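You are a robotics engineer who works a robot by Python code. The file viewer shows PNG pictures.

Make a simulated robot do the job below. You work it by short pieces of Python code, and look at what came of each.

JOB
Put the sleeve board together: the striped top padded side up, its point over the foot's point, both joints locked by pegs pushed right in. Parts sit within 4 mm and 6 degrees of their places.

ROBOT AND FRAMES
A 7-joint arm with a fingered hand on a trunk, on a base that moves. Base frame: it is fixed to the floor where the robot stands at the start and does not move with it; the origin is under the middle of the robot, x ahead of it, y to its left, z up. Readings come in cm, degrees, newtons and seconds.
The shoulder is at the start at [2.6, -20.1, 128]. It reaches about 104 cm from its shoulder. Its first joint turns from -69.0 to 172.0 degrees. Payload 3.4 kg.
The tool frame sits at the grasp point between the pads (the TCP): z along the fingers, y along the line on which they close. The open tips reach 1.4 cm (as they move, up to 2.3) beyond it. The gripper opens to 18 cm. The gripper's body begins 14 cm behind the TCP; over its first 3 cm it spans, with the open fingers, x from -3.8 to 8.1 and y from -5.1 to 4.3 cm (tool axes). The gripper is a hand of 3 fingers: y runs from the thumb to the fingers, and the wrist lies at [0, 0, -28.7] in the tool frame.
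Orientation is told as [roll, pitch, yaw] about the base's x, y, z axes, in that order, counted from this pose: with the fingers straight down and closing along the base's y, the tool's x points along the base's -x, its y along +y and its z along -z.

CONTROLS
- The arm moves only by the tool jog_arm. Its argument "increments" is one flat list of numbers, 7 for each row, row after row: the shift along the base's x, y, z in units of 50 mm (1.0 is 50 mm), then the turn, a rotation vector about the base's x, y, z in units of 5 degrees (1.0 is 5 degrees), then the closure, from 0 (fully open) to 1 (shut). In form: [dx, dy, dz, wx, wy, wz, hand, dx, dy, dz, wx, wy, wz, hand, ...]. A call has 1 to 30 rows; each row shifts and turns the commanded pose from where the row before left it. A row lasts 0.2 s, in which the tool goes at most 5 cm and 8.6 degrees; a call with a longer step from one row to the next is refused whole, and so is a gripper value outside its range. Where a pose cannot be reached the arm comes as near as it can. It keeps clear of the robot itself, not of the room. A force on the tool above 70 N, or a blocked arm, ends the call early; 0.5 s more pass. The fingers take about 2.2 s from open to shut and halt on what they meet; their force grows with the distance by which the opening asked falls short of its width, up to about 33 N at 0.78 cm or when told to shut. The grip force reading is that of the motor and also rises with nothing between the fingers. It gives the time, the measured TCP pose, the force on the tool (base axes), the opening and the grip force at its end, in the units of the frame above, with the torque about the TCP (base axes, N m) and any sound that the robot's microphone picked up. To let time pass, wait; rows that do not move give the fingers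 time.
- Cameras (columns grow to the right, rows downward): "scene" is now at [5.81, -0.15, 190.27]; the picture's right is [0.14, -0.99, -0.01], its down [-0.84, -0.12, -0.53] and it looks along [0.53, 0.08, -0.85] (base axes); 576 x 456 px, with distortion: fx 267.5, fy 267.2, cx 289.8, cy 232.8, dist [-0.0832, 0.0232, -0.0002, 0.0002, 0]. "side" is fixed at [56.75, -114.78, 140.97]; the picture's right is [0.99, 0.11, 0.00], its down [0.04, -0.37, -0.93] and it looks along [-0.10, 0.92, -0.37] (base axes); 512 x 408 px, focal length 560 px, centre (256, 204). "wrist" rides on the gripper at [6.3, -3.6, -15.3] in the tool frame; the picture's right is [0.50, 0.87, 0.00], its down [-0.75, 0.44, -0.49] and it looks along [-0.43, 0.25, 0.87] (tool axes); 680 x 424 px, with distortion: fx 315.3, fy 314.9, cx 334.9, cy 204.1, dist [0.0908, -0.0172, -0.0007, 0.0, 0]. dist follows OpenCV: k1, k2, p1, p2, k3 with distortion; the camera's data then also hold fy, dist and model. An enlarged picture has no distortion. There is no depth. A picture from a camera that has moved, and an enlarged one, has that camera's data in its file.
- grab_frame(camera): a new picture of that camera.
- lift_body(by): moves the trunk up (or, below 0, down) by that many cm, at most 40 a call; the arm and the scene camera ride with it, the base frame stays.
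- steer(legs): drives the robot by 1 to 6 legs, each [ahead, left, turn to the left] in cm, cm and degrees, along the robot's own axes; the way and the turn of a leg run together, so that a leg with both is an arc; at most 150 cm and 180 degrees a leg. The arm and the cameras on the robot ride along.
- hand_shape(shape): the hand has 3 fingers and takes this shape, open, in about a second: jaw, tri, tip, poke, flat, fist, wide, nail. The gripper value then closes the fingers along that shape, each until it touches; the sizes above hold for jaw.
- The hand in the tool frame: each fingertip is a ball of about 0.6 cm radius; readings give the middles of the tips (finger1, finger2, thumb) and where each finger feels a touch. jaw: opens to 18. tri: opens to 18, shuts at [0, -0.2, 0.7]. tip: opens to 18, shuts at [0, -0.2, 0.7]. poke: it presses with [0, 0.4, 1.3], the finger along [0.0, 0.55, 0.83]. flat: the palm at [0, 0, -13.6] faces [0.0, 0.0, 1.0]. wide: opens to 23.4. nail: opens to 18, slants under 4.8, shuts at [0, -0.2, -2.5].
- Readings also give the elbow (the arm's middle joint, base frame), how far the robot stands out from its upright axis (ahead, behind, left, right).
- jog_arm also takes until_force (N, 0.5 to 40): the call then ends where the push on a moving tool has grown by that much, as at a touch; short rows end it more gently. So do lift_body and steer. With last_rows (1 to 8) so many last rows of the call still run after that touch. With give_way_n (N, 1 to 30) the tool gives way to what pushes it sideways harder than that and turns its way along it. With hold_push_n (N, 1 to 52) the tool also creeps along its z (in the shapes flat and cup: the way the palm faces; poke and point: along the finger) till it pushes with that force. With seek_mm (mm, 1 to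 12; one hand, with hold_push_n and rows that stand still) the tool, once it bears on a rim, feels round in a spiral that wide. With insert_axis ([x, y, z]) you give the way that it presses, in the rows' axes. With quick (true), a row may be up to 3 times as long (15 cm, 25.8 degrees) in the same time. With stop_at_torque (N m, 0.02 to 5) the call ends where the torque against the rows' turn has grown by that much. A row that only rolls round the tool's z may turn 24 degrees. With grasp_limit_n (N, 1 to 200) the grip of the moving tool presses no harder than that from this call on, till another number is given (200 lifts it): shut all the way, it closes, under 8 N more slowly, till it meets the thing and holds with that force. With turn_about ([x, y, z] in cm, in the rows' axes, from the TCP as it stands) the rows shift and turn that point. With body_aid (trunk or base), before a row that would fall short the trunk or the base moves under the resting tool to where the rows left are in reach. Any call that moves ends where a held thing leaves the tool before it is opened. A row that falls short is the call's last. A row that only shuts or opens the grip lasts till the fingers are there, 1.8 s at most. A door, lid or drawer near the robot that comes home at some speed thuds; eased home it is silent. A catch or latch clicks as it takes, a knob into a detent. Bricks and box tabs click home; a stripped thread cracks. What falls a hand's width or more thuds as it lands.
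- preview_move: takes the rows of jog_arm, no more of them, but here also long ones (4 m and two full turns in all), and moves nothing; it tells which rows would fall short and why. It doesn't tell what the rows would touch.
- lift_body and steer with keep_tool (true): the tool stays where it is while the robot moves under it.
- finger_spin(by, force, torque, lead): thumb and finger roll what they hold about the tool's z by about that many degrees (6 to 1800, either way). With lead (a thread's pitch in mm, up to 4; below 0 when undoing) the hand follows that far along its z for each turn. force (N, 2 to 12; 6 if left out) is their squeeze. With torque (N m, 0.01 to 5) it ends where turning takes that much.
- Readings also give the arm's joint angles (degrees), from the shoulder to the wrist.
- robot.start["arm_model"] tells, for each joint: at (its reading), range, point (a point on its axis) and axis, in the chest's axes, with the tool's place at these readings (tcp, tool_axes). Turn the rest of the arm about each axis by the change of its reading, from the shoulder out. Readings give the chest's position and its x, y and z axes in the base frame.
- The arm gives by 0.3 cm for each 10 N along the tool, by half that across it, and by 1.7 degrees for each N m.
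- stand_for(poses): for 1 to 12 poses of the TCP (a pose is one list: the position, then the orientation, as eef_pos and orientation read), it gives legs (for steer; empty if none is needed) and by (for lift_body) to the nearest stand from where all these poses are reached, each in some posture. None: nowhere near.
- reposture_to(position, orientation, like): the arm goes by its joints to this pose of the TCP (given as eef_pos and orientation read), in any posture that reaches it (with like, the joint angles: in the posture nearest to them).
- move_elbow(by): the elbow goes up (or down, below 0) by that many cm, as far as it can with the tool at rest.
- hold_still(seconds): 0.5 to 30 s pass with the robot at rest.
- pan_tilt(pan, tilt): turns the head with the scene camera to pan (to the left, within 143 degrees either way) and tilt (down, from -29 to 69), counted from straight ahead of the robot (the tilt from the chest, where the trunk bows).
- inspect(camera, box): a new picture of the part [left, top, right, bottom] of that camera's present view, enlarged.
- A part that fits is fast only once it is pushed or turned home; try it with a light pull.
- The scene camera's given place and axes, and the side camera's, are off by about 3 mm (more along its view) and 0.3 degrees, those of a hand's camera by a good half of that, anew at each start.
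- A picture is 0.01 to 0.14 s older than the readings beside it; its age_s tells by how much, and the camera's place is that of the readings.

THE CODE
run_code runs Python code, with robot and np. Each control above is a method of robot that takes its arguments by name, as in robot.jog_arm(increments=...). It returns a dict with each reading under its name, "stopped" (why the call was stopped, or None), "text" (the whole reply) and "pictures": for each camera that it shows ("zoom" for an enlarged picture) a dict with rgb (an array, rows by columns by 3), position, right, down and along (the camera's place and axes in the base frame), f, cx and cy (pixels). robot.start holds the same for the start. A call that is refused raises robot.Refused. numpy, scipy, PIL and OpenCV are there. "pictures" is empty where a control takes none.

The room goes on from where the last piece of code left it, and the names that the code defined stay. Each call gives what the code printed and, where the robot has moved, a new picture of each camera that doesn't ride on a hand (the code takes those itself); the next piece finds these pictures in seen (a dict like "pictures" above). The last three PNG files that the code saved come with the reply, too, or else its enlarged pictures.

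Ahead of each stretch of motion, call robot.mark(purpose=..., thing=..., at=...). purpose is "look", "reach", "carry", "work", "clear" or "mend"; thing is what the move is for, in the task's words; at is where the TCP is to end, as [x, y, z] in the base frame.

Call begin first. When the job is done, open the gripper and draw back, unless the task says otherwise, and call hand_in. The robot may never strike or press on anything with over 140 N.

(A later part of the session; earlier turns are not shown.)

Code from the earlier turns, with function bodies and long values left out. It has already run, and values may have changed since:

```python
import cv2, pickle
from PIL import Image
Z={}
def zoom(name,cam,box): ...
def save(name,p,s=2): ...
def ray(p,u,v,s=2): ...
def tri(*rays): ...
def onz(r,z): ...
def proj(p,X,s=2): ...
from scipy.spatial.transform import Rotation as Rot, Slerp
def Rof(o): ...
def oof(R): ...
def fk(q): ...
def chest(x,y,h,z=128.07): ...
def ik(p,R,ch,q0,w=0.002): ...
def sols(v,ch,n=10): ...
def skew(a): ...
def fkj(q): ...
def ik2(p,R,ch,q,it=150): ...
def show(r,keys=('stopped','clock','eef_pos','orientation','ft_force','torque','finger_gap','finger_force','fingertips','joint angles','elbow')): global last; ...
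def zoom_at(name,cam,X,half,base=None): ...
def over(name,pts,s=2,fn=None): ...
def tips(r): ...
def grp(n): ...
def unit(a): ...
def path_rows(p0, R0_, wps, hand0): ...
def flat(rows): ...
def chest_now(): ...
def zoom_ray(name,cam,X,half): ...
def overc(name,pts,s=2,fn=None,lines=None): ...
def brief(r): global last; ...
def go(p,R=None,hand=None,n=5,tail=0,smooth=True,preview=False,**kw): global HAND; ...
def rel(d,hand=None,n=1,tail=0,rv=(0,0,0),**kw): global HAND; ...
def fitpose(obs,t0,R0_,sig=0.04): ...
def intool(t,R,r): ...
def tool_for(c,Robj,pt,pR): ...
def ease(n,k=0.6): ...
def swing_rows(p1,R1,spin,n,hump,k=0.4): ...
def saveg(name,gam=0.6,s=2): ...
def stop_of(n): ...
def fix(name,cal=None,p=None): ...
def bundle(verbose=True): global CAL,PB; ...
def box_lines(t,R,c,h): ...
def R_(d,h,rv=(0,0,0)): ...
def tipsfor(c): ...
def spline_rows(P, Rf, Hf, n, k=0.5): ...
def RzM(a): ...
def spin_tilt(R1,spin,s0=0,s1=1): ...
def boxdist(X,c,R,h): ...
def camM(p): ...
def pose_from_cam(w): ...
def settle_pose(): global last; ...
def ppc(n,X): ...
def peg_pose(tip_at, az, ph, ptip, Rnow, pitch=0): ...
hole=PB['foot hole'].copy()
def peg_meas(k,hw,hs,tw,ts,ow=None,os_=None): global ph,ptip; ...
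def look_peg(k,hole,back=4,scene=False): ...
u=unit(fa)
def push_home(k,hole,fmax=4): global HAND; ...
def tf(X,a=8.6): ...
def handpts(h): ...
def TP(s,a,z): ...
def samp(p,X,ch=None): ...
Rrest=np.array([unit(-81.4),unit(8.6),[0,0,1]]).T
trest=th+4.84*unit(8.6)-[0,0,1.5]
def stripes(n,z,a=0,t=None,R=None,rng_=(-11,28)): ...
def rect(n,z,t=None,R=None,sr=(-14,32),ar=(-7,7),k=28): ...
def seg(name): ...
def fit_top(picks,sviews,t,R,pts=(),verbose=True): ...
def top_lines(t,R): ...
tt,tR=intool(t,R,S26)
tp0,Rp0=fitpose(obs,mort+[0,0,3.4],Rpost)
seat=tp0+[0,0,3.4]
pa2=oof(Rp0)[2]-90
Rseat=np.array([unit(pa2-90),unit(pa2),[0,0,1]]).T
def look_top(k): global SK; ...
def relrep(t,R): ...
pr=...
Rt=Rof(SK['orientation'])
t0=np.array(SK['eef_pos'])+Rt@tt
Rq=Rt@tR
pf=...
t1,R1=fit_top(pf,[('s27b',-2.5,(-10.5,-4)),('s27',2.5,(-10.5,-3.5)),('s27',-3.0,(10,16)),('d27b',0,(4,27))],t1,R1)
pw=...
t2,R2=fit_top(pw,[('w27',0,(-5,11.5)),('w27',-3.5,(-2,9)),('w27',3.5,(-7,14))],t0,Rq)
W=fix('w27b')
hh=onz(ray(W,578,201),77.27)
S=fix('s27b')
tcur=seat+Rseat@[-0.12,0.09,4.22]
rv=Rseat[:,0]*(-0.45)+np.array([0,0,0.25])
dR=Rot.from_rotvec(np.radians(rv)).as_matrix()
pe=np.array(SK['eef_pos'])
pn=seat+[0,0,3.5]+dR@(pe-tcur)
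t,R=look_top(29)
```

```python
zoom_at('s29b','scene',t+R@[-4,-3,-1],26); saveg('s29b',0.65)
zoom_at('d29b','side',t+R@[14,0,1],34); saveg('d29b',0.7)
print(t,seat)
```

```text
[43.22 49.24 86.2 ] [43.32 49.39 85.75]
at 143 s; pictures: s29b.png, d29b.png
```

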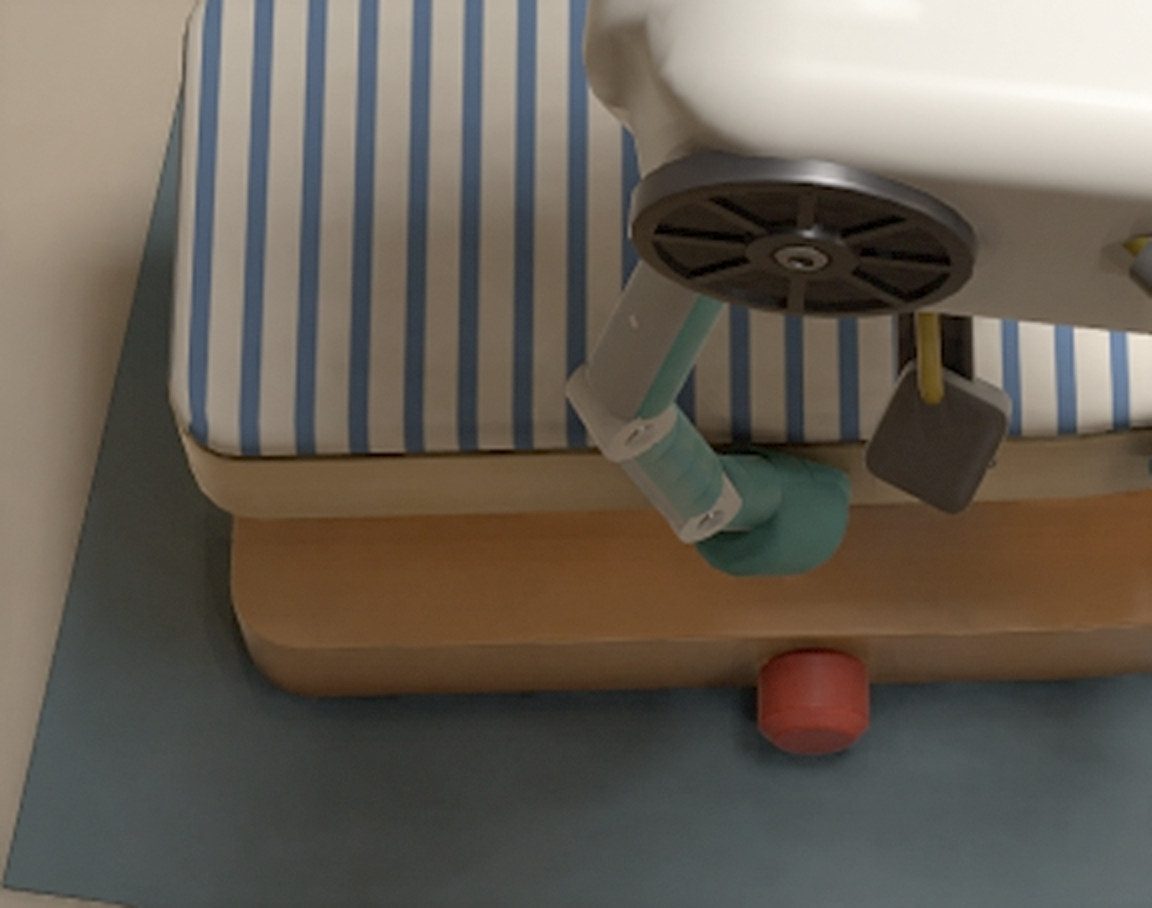

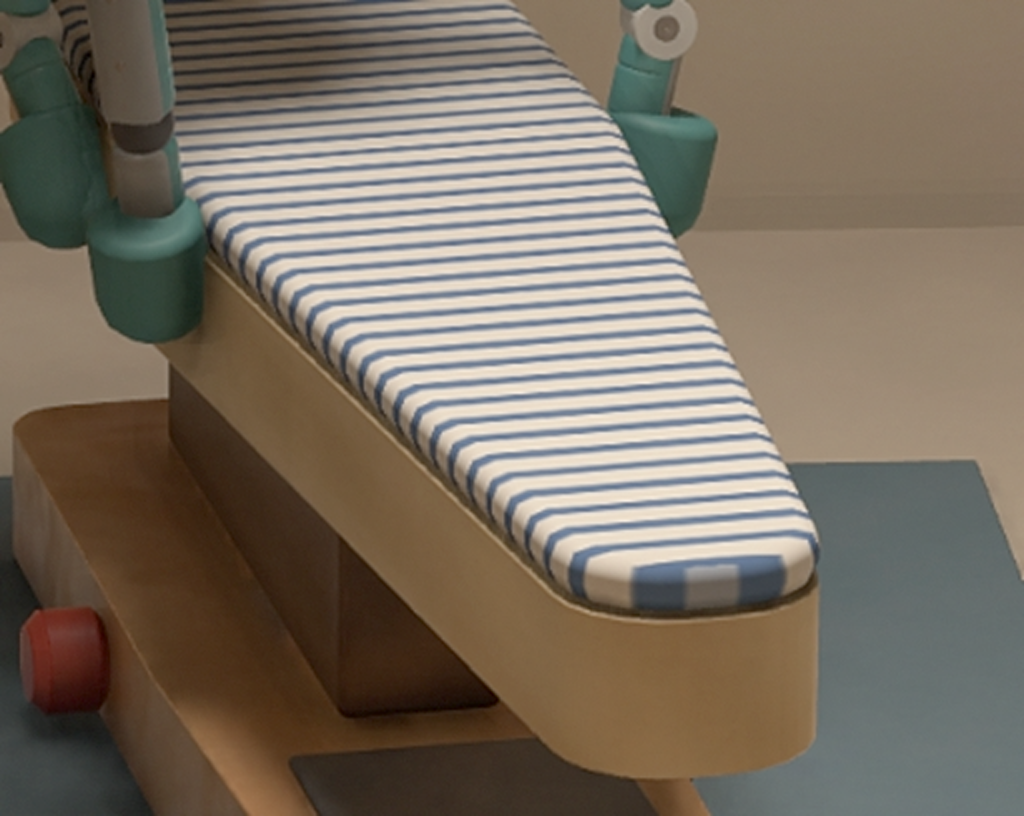

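```python
pf=[('s29b','nb1',265,519),('s29b','nb1',670,511),('s29b','nb1',1020,501),('s29b','nt1',250,459),('s29b','nt1',590,451),('s29b','nt1',1040,438),('s29','nb2',640,494),('s29','nb2',940,458),('s29','fp1',180,287),('s29','fp1',300,284),('s29b','ht',173,270),
('d29b','nb2',170,360),('d29b','nb2',540,736),('d29b','nt2',210,265),('d29b','nt2',550,586),('d29b','fp1',515,3),('d29b','fp1',598,98),('d29b','fp2',670,226),('d29b','fp2',802,500),('d29','fp1',500,46)]
t1,R1=fit_top(pf,[('s29b',-2.5,(-10.5,-4)),('s29',2.5,(-10.5,-4.5))],seat+[0,0,0.2],Rseat); relrep(t1,R1)
t1,R1=fit_top(pf,[('s29b',-2.5,(-10.5,-4)),('s29',2.5,(-10.5,-4.5)),('d29b',0,(4,27))],t1,R1); relrep(t1,R1)
```

```text
edge res mm [-0.6 -0.8 -0.3  0.2  0.3  0.9 -0.2 -0.   0.1  0.2  0.8 -0.6  0.1 -1.6  0.1  0.3  0.6  0.7 -0.2 -0.2]
s29b 6 stripe mean -0.22 sd 0.08 mm
s29 6 stripe mean -0.02 sd 0.11 mm
t [43.38 49.39 86.11] az 17.24 pitch 0.54 roll 1.23
   -> offset from seat: along(point) 0.01 far 0.06 up 0.35; daz -0.53
edge res mm [-0.4 -0.6 -0.2  0.3  0.3  0.9 -0.1  0.1  0.1  0.3  0.6 -1.   0.1 -2.  -0.   0.   0.4  0.7 -0.2 -0.5]
s29b 6 stripe mean -0.22 sd 0.08 mm
s29 6 stripe mean -0.07 sd 0.12 mm
d29b 23 stripe mean 0.04 sd 0.07 mm
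t [43.31 49.37 86.23] az 17.34 pitch 0.32 roll 0.91
   -> offset from seat: along(point) 0.01 far -0.02 up 0.47; daz -0.43
at 143 s; pictures: none, as the robot has not moved
```

```python
robot.mark(purpose='work',thing='striped top, pressed home on the post',at=list(np.array(last['eef_pos'])-[0,0,0.5]))
box=[int(round(x)) for x in (lambda uv:[uv[0]-34,uv[1]-27,uv[0]+34,uv[1]+27])(proj(robot.start['pictures']['side'],t+R@[14,0,1],1)[0])]
a=zoom('da','side',box)
rel([0,0,-0.55],n=3,tail=3)
b=zoom('db','side',box)
def shift(a,b,x0,y0,x1,y1):
    A=cv2.cvtColor(a['rgb'],cv2.COLOR_RGB2GRAY).astype(np.float32);B=cv2.cvtColor(b['rgb'],cv2.COLOR_RGB2GRAY).astype(np.float32)
    m=cv2.matchTemplate(B[max(0,y0-25):y1+25,x0-15:x1+15],A[y0:y1,x0:x1],cv2.TM_CCOEFF_NORMED); _,v,_,l=cv2.minMaxLoc(m); return l[0]-15,l[1]-min(25,y0),round(v,2)
print('nose shift px',shift(a,b,270,270,420,380),'px per cm',ppc if False else a['f']/150)
Image.fromarray(np.hstack([a['rgb'],b['rgb']])).save('ab.png')
```

```text
clock: 145.3 | eef_pos: [41.38, 45.48, 88.47] | orientation: [-2.5, -1.6, -12.1] | ft_force: [-0.6, -1.1, 7.8] | mean force: [-0.6, -1.13, 7.58] | torque: [0.13, 0.07, 0.0] | finger_gap: 8.64 | finger_force: 33.3 | fingertips: [[3.53, 1.45, 0.71], [-7.01, 3.74, 0.62], [-0.04, -4.19, 0.71]] | touch: [[3.22, 1.69, 1.01], [-6.72, 3.59, 0.57], [-0.35, -3.99, 0.74]] | joint angles: [71.7, 17.1, -87.2, 111.1, 71.1, -96.9, 23.3] | elbow: [37.87, 10.19, 115.81] | joints allow a turn about the tool's z of: [160.0, -200.0]
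nose shift px (-1, 0, 0.99) px per cm 28.134000000000004
at 145 s; pictures: scene, side, ab.png
```

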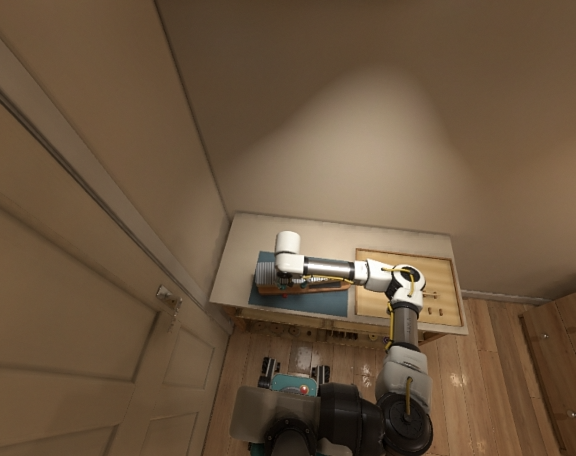

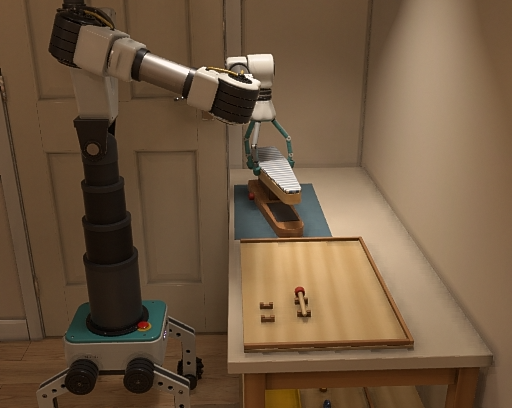

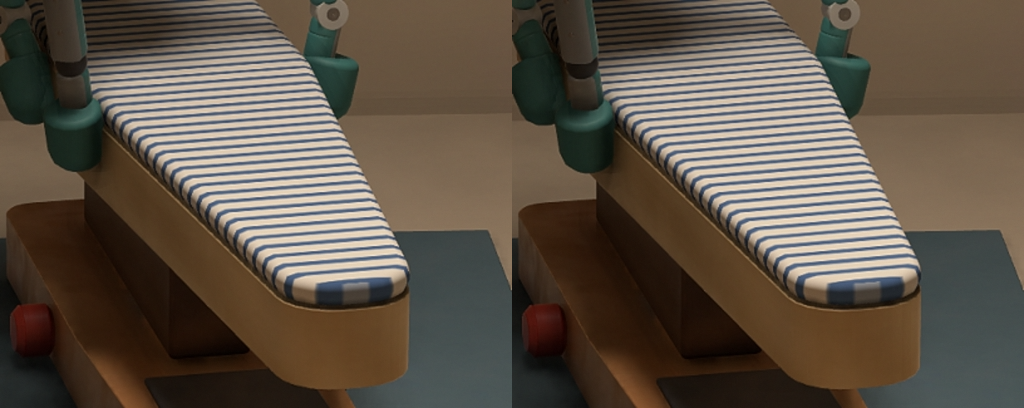

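```python
robot.mark(purpose='clear',thing='striped top',at=list(np.array(last['eef_pos'])+[1,0.3,6]))
rel([0,0,0.38],n=1,tail=3)
rows=[R_([0,0,0],h) for h in np.linspace(0.68,0.52,8)]
brief(robot.jog_arm(increments=flat(rows),give_way_n=2)); HAND=0.52
b=zoom('db','side',box); print('nose shift px',shift(a,b,270,270,420,380))
Image.fromarray(np.hstack([a['rgb'],b['rgb']])).save('ab.png')
```

```text
clock: 146.8 | eef_pos: [41.38, 45.47, 88.5] | orientation: [-2.7, -1.5, -12.0] | ft_force: [0.3, 0.5, 0.7] | mean force: [0.53, -0.08, 0.68] | torque: [0.1, 0.12, -0.01] | finger_gap: 8.64 | finger_force: 33.3 | fingertips: [[3.36, 1.47, 0.64], [-7.01, 3.74, 0.62], [-0.05, -4.26, 0.7]] | touch: [[3.26, 1.71, 1.02], [-6.73, 3.56, 0.64], [-0.36, -4.04, 0.63]] | joint angles: [71.8, 17.1, -87.1, 111.1, 71.3, -97.0, 23.3] | elbow: [37.87, 10.19, 115.81] | joints allow a turn about the tool's z of: [150.0, -200.0]
clock: 154.6 | eef_pos: [41.69, 45.29, 88.41] | orientation: [-3.5, -3.1, -13.0] | ft_force: [6.8, 1.6, 0.6] | mean force: [1.79, 0.56, 0.12] | torque: [0.01, -0.05, 0.03] | finger_gap: 11.54 | finger_force: 4.0 | fingertips: [[5.75, 3.16, 0.73], [-6.2, 3.54, 0.59], [0.11, -6.2, 0.71]] | touch: [[5.42, 3.43, 0.7], [-5.75, 3.29, 0.57], -] | joint angles: [72.0, 16.3, -87.9, 111.0, 70.0, -97.9, 25.2] | elbow: [37.99, 10.9, 115.93] | joints allow a turn about the tool's z of: [150.0, -200.0]
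nose shift px (-15, -1, 0.74)
at 155 s; pictures: scene, side, ab.png
```

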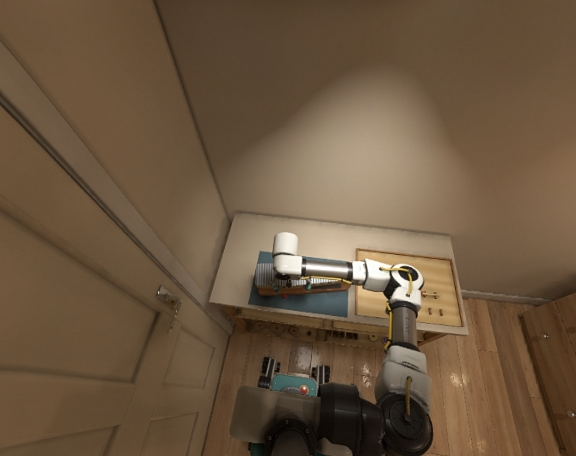

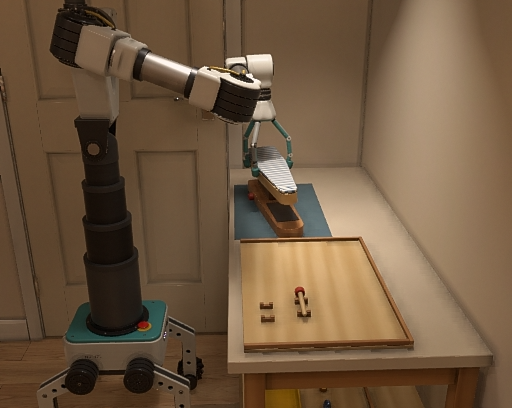

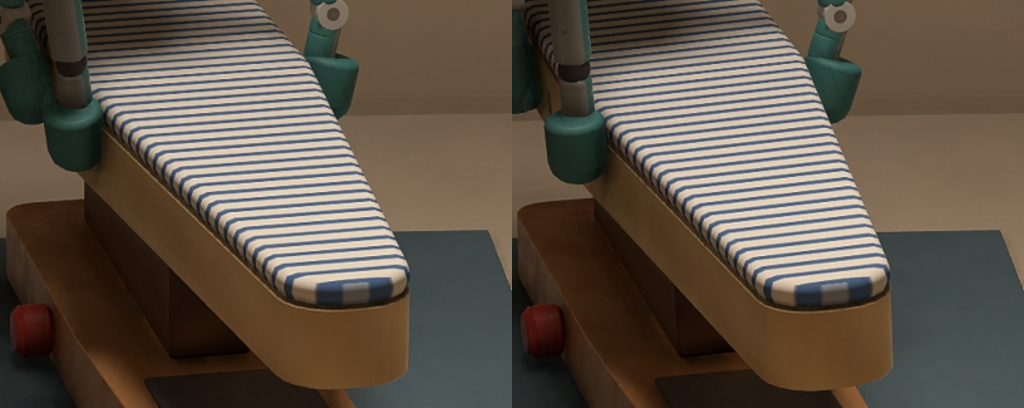

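```python
rel(0.3*u,hand=0.28,n=2,tail=2)
b=zoom('db','side',box); print('nose shift px',shift(a,b,270,270,420,380))
Image.fromarray(np.hstack([a['rgb'],b['rgb']])).save('ab.png')
w=settle_pose(); Z['w30']=w; save('w30',w)
zoom_at('s30','scene',seat+Rseat@[8,-2,0],62); save('s30',Z['s30'])
```

```text
clock: 156.7 | eef_pos: [41.8, 45.4, 88.25] | orientation: [-3.5, -3.1, -13.1] | ft_force: [0.3, -0.4, 0.0] | mean force: [0.0, 0.11, 0.03] | torque: [0.01, 0.01, -0.01] | finger_gap: 16.84 | finger_force: 0.1 | fingertips: [[7.77, 4.42, 0.69], [-7.76, 4.5, 0.71], [-0.04, -8.99, 0.85]] | joint angles: [72.0, 16.1, -87.9, 110.4, 70.1, -97.8, 24.8] | elbow: [38.03, 11.06, 116.12] | joints allow a turn about the tool's z of: [150.0, -200.0]
nose shift px (-13, 1, 0.99)
at 157 s; pictures: scene, side, ab.png, w30.png, s30.png
```

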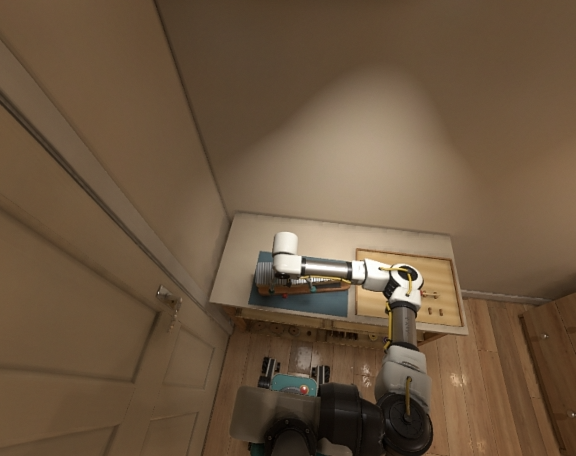

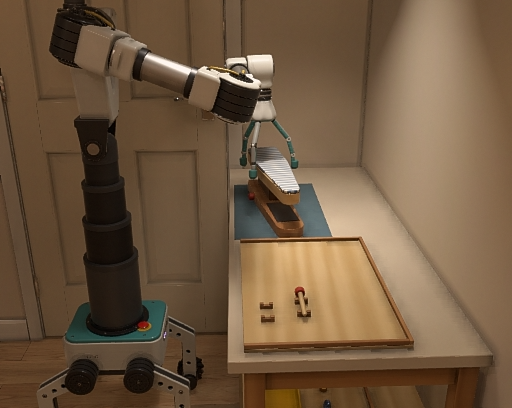

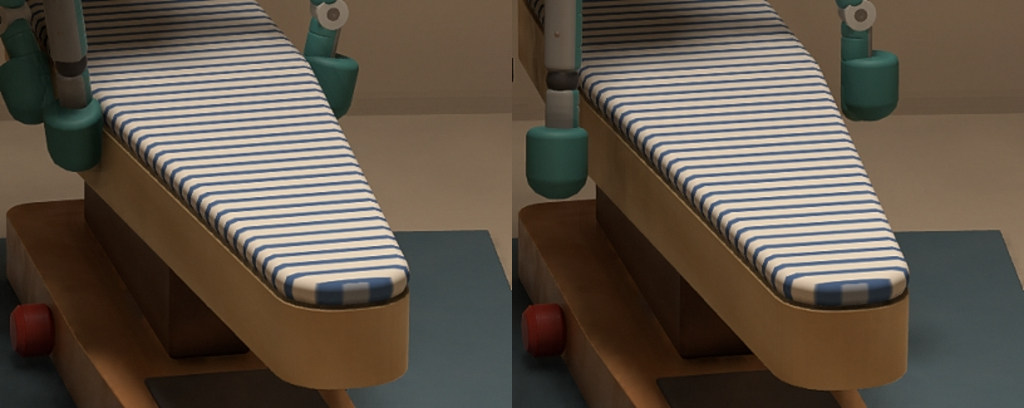

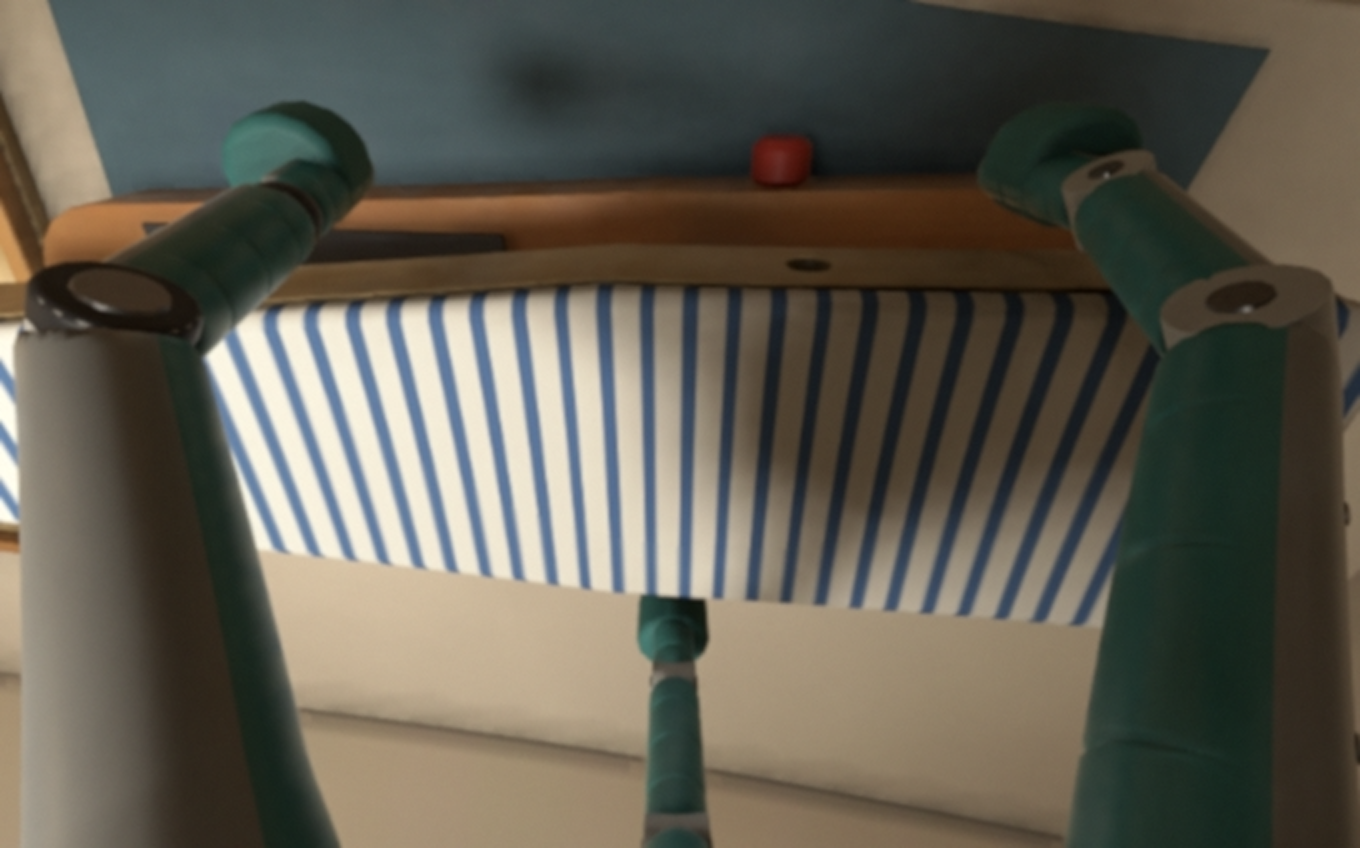

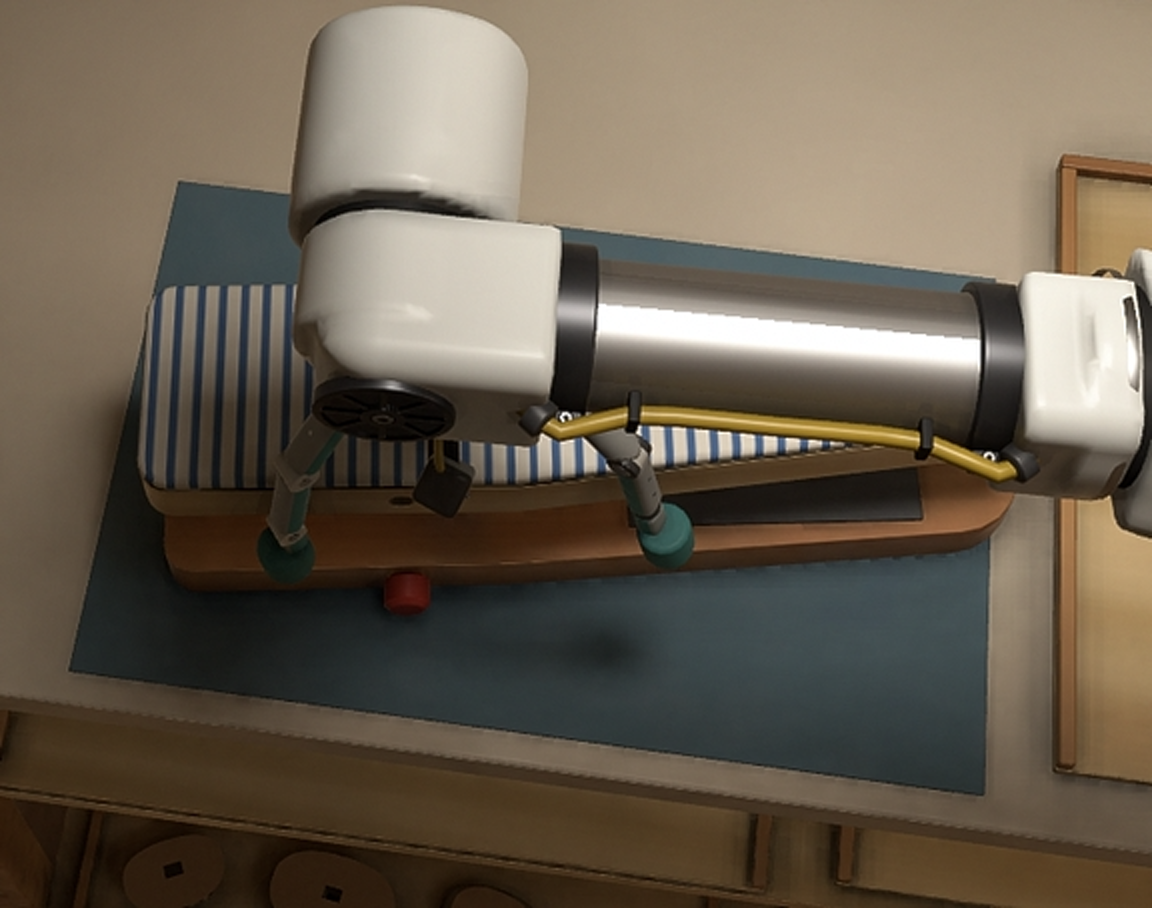

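```python
pegF=PB['pegF head'].copy(); d=PB['pegF tip']-pegF; pa=np.degrees(np.arctan2(d[1],d[0])); print(pegF,pa)
Rp=Rof([0,0,pa+30]); p0=np.array(last['eef_pos']); sl=Slerp([0,1],Rot.from_matrix([Rof(last['orientation']),Rp]))
rows,path=spline_rows([p0+[0,0,18],[50,22,98],[pegF[0],pegF[1],97],[pegF[0],pegF[1],81.5]],lambda s:sl(np.clip((s-0.12)/0.8,0,1)).as_matrix(),lambda s:np.interp(s,[0,0.3,0.85,1],[0.28,0.28,0.82,0.82]),26,k=0.6)
cl=[]
for p,Rr,h in path:
    T=p+tipsfor(h)@Rr.T; cl.append(boxdist(T,seat+Rseat@[9.1,0,2.3],Rseat,np.array([20.6,4.85,2])).min())
print(np.round(cl,1))
pv=robot.preview_move(increments=flat(rows))['text']; print(pv)
if pv.startswith('every') and min(cl)>0.9:
    robot.mark(purpose='reach',thing='second peg',at=[pegF[0],pegF[1],78.88])
    brief(robot.jog_arm(increments=flat(rows+[R_([0,0,0],0.82)]))); HAND=0.82
    w=settle_pose(); print(np.round(last['eef_pos'],2))
    zoom_at('w31','wrist',pegF+2*unit(pa),130,w); overc('w31',[pegF,PB['pegF tip']]+list(tips(last)))
    zoom_at('d31','side',pegF+[0,-3,2],35); overc('d31',[pegF,PB['pegF tip']]+list(tips(last)))
    zoom_at('s31','scene',seat+Rseat@[9,-2,-2],56); save('s31',Z['s31'])
```

```text
[55.03 -9.39 78.  ] -81.57727613383429
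max step 4.29 2.42
[ 1.6  1.6  2.5  3.4  4.5  5.6  6.5  7.2  7.7  7.8  7.7  7.4  6.8  6.1  6.2  8.9 12.4 15.9 19.1 22.  24.1 25.4 26.4 27.  27.4 27.7]
every row is in reach
fingertips at the last pose, as now bent (base frame): [[53.6, -0.3, 80.6], [63.3, -12.5, 80.8], [47.9, -14.8, 80.6]]
clock: 162.4 | eef_pos: [54.88, -9.28, 81.42] | orientation: [-0.3, -0.3, -51.3] | ft_force: [0.1, 0.0, -0.9] | torque: [-0.01, 0.02, 0.0] | finger_gap: 4.26 | finger_force: 0.0 | fingertips: [[2.39, 1.26, 0.67], [-2.32, 1.34, 0.73], [0.01, -2.61, 0.65]] | joint angles: [69.2, 70.3, -88.4, 95.1, 79.9, -72.1, -4.0] | elbow: [21.32, -19.42, 122.34] | joints allow a turn about the tool's z of: [170.0, -160.0]
[54.9  -9.24 81.52]
at 162 s; pictures: scene, side, w31.png, d31.png, s31.png
```

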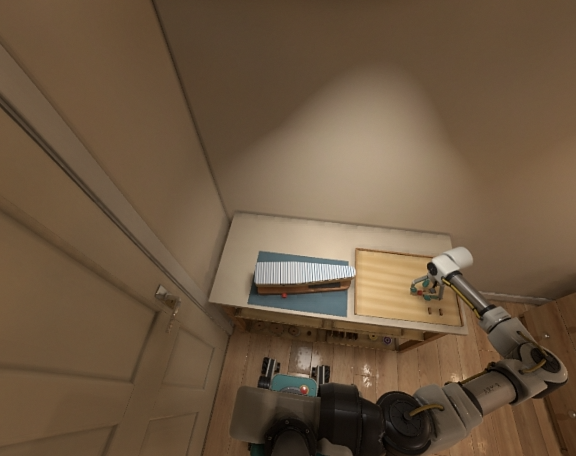

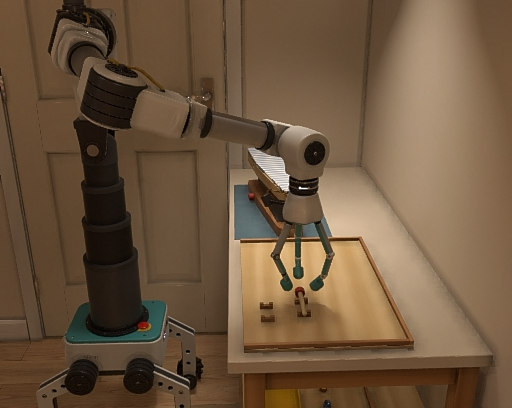

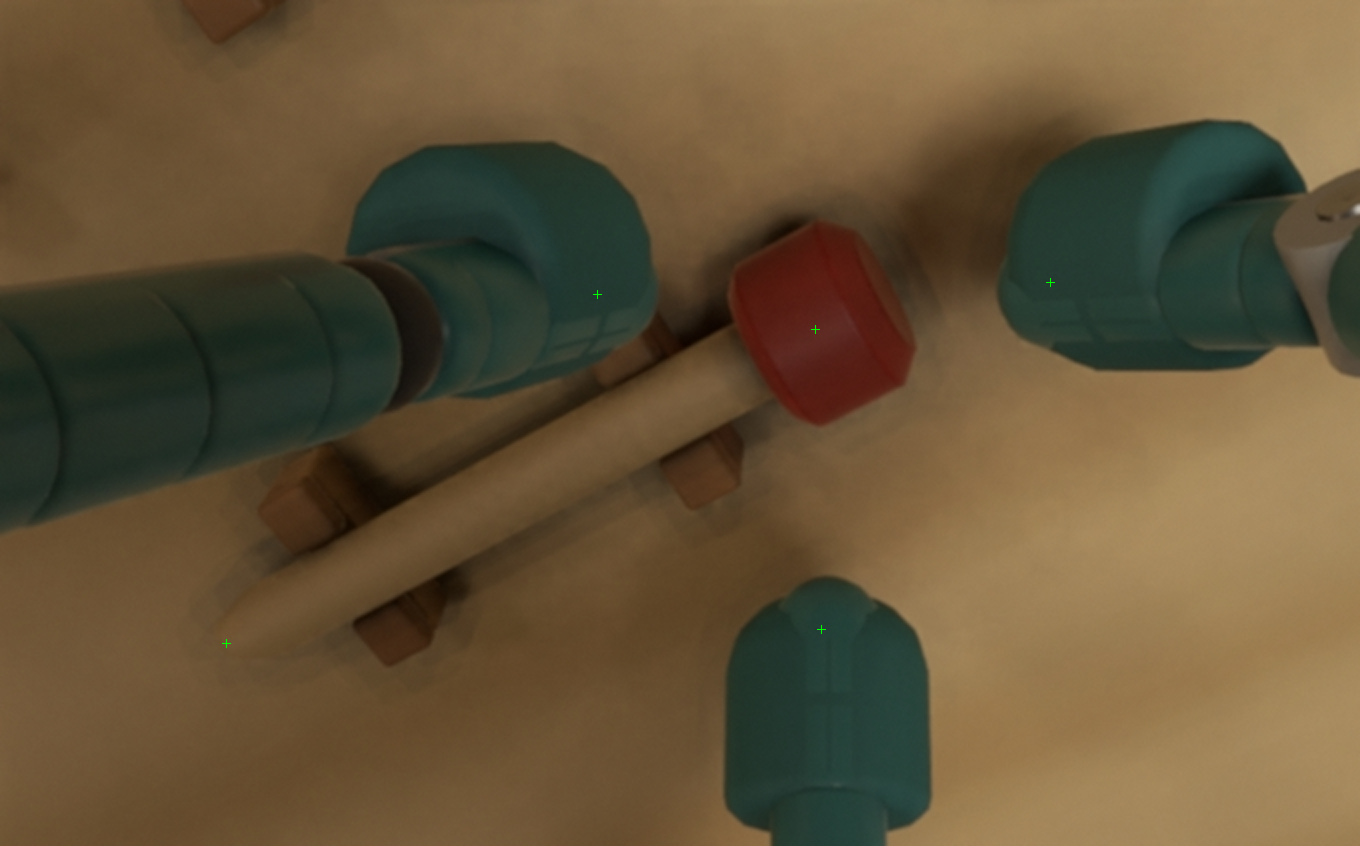

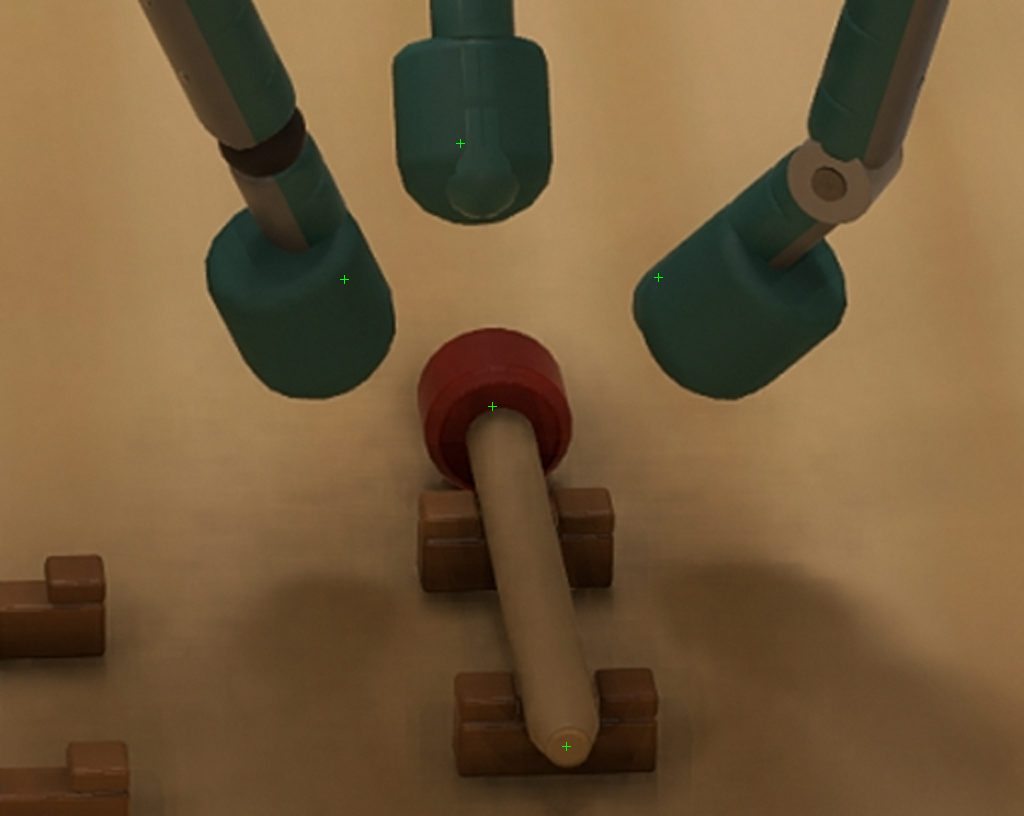

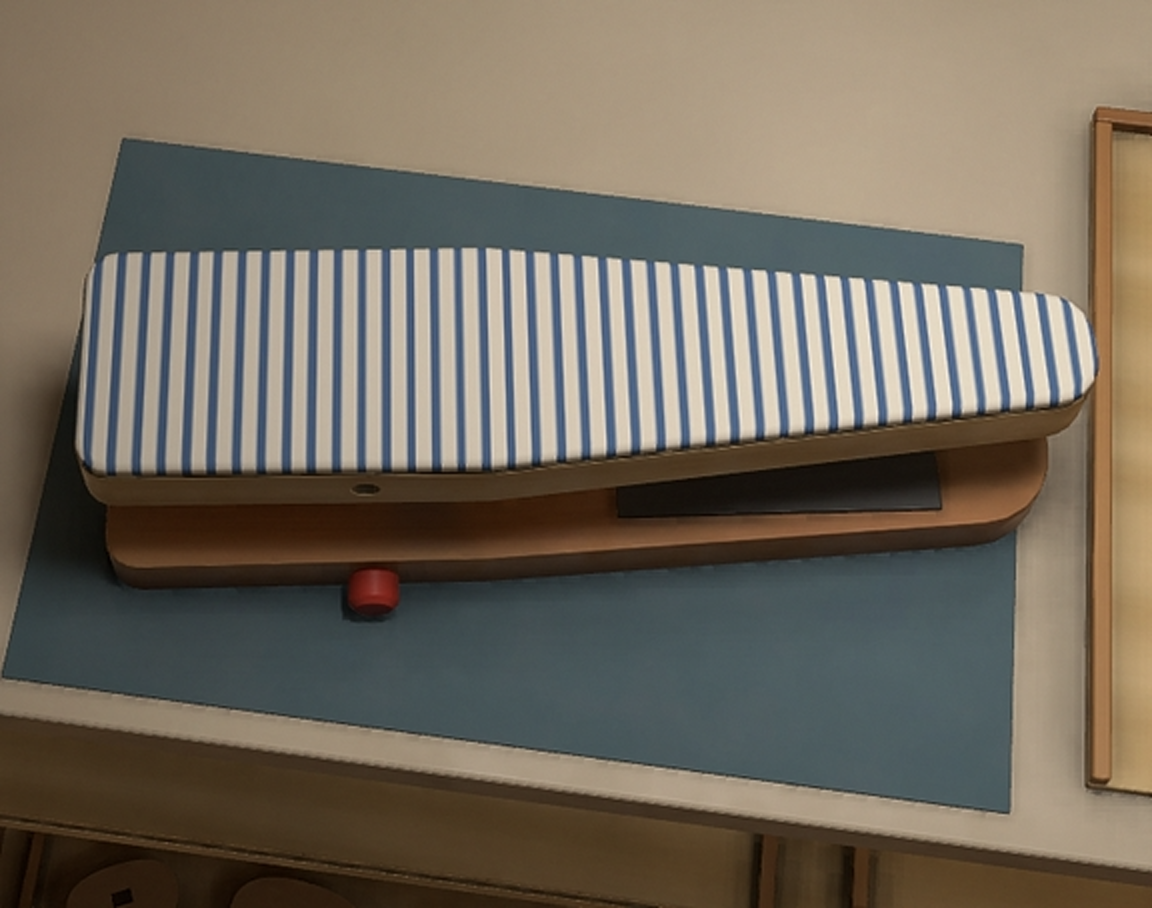

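```python
V={n:fix(n) for n in ('w31','d31')}; T=tips(last); rb=0.6
h=tri(ray(V['w31'],822,323),ray(V['d31'],495,408)); print('head',h)
b2=tri(ray(V['w31'],828,575+rb*ppc('w31',T[1])),ray(V['d31'],633+rb*ppc('d31',T[1]),303)); print('f2',b2,T[1])
bt=tri(ray(V['w31'],659-rb*ppc('w31',T[2]),288),ray(V['d31'],396-rb*ppc('d31',T[2]),320)); print('th',bt,T[2])
cur=(b2[0]+bt[0])/2-h[0]; want=np.array([0.21,-1.38,-0.19]); print(cur,want-cur,np.array(last['eef_pos'])+want-cur)
mv=want-cur
rel(mv,n=4,tail=2)
w=settle_pose(); print(np.round(last['eef_pos'],2))
zoom_at('w32','wrist',pegF+2*unit(pa),130,w); overc('w32',[pegF,PB['pegF tip']]+list(tips(last)))
zoom_at('d32','side',pegF+[0,-4,1],35); overc('d32',[pegF,PB['pegF tip']]+list(tips(last)))
```

```text
head (array([55.04, -9.29, 77.91]), [0.02, 0.02])
f2 (array([ 57.64, -10.23,  80.39]), [0.0, 0.0]) [ 57.4  -10.22  80.79]
th (array([ 53.  , -10.99,  80.27]), [0.02, 0.02]) [ 52.86 -10.87  80.88]
[ 0.28 -1.32  2.42] [-0.07 -0.06 -2.61] [54.83 -9.31 78.91]
clock: 163.7 | eef_pos: [54.87, -9.35, 78.69] | orientation: [-0.3, -0.3, -51.3] | ft_force: [0.6, 0.1, 0.1] | mean force: [0.33, 0.4, -0.71] | torque: [-0.03, 0.01, 0.0] | finger_gap: 4.26 | finger_force: 0.1 | fingertips: [[2.39, 1.26, 0.67], [-2.32, 1.34, 0.73], [0.01, -2.61, 0.65]] | joint angles: [66.9, 69.0, -88.9, 93.0, 79.0, -69.3, -4.3] | elbow: [21.64, -18.59, 121.23] | joints allow a turn about the tool's z of: [170.0, -160.0]
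[54.99 -9.28 78.86]
at 164 s; pictures: scene, side, w32.png, d32.png
```

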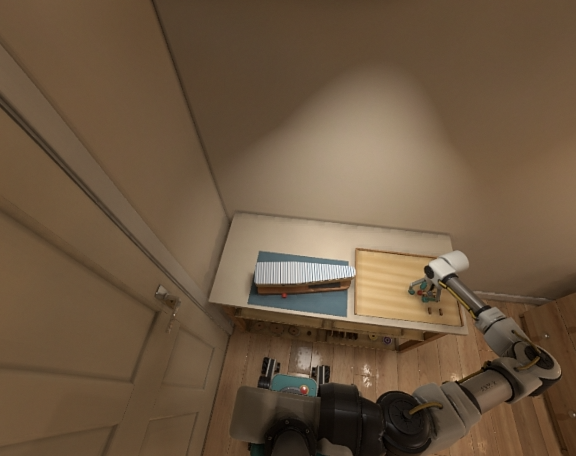

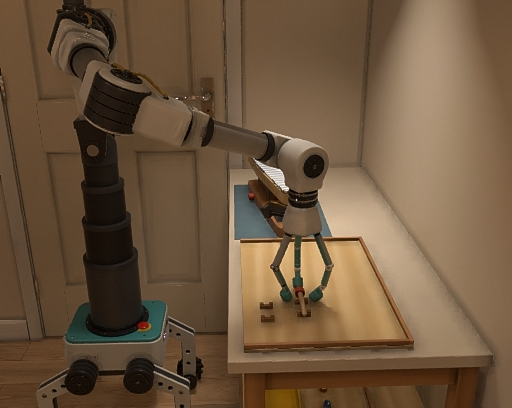

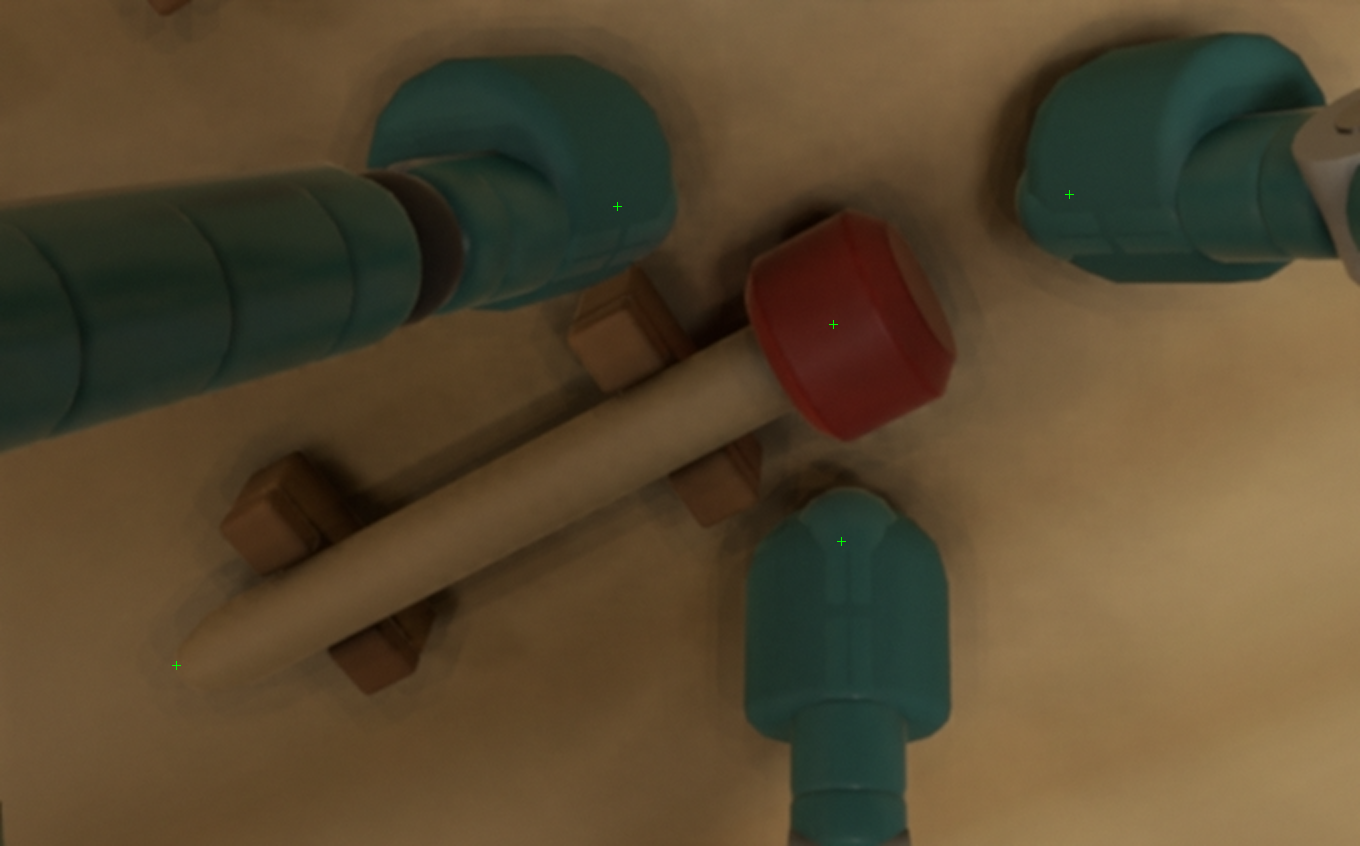

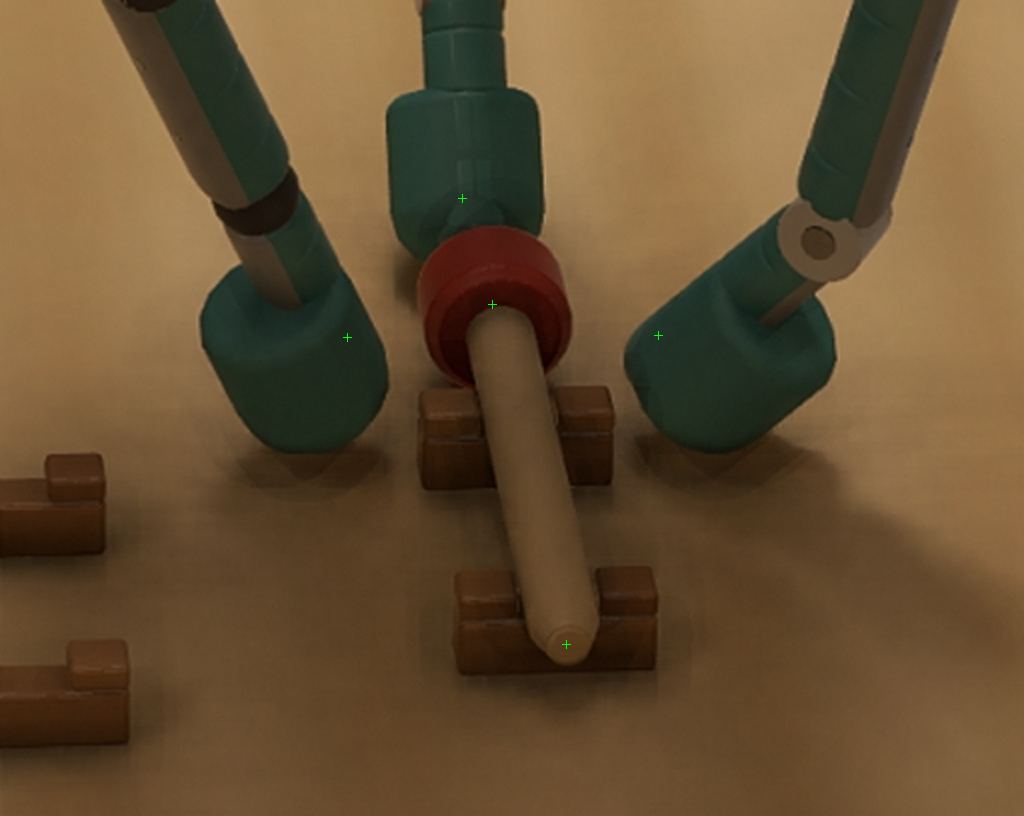

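```python
r=rel([0,0,0],hand=1.0,n=4,tail=1,grasp_limit_n=5)
ok=('touch' in r) and all(not isinstance(x,str) and x is not None for x in r['touch']) and r['finger_gap']>1.4
print(ok,r.get('touch'))
if ok:
    robot.mark(purpose='carry',thing='second peg',at=list(hole-9*u+[0,0,11.3]))
    rel([0,0,3.2],n=4,tail=2)
settle_pose(); print(last['eef_pos']); pp=np.array(last['eef_pos'])
zoom_at('d33','side',pp+[0,-4,-1],35); save('d33',Z['d33'])
zoom_ray('w33','wrist',pp+3*unit(pa)+[0,0,-1],140); saveg('w33',0.7)
zoom_at('s33','scene',pp+[0,-4,-1],22); save('s33',Z['s33'])
```

```text
clock: 165.7 | eef_pos: [54.86, -9.37, 78.68] | orientation: [-0.3, -0.3, -51.3] | ft_force: [-0.2, -0.1, -0.1] | mean force: [-0.03, -0.13, 0.2] | torque: [0.0, 0.0, -0.01] | finger_gap: 1.98 | finger_force: 5.1 | fingertips: [[1.36, 0.76, 0.71], [-1.23, 0.69, 0.63], [0.02, -1.33, 0.73]] | touch: [[1.05, 0.68, 0.7], [-0.85, 0.58, 0.57], [0.09, -1.03, 0.69]] | joint angles: [66.8, 69.1, -88.9, 93.0, 79.0, -69.3, -4.3] | elbow: [21.64, -18.59, 121.23] | joints allow a turn about the tool's z of: [170.0, -160.0]
True [[1.05, 0.68, 0.7], [-0.85, 0.58, 0.57], [0.09, -1.03, 0.69]]
clock: 167.0 | eef_pos: [54.92, -9.26, 82.05] | orientation: [-0.2, -0.3, -51.3] | ft_force: [0.5, -0.2, -1.4] | mean force: [-0.09, -0.27, 0.24] | torque: [0.02, 0.0, 0.0] | finger_gap: 1.99 | finger_force: 5.3 | fingertips: [[1.41, 0.74, 0.76], [-1.26, 0.8, 0.73], [0.02, -1.33, 0.73]] | touch: [[1.06, 0.56, 0.66], [-0.91, 0.6, 0.74], [0.14, -0.95, 0.67]] | joint angles: [68.8, 70.8, -87.2, 95.5, 79.9, -72.9, -4.1] | elbow: [20.99, -19.33, 122.01] | joints allow a turn about the tool's z of: [170.0, -160.0]
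[np.float64(54.97501690793622), np.float64(-9.4560907703782), np.float64(82.0058705147719)]
at 167 s; pictures: scene, side, d33.png, w33.png, s33.png
```

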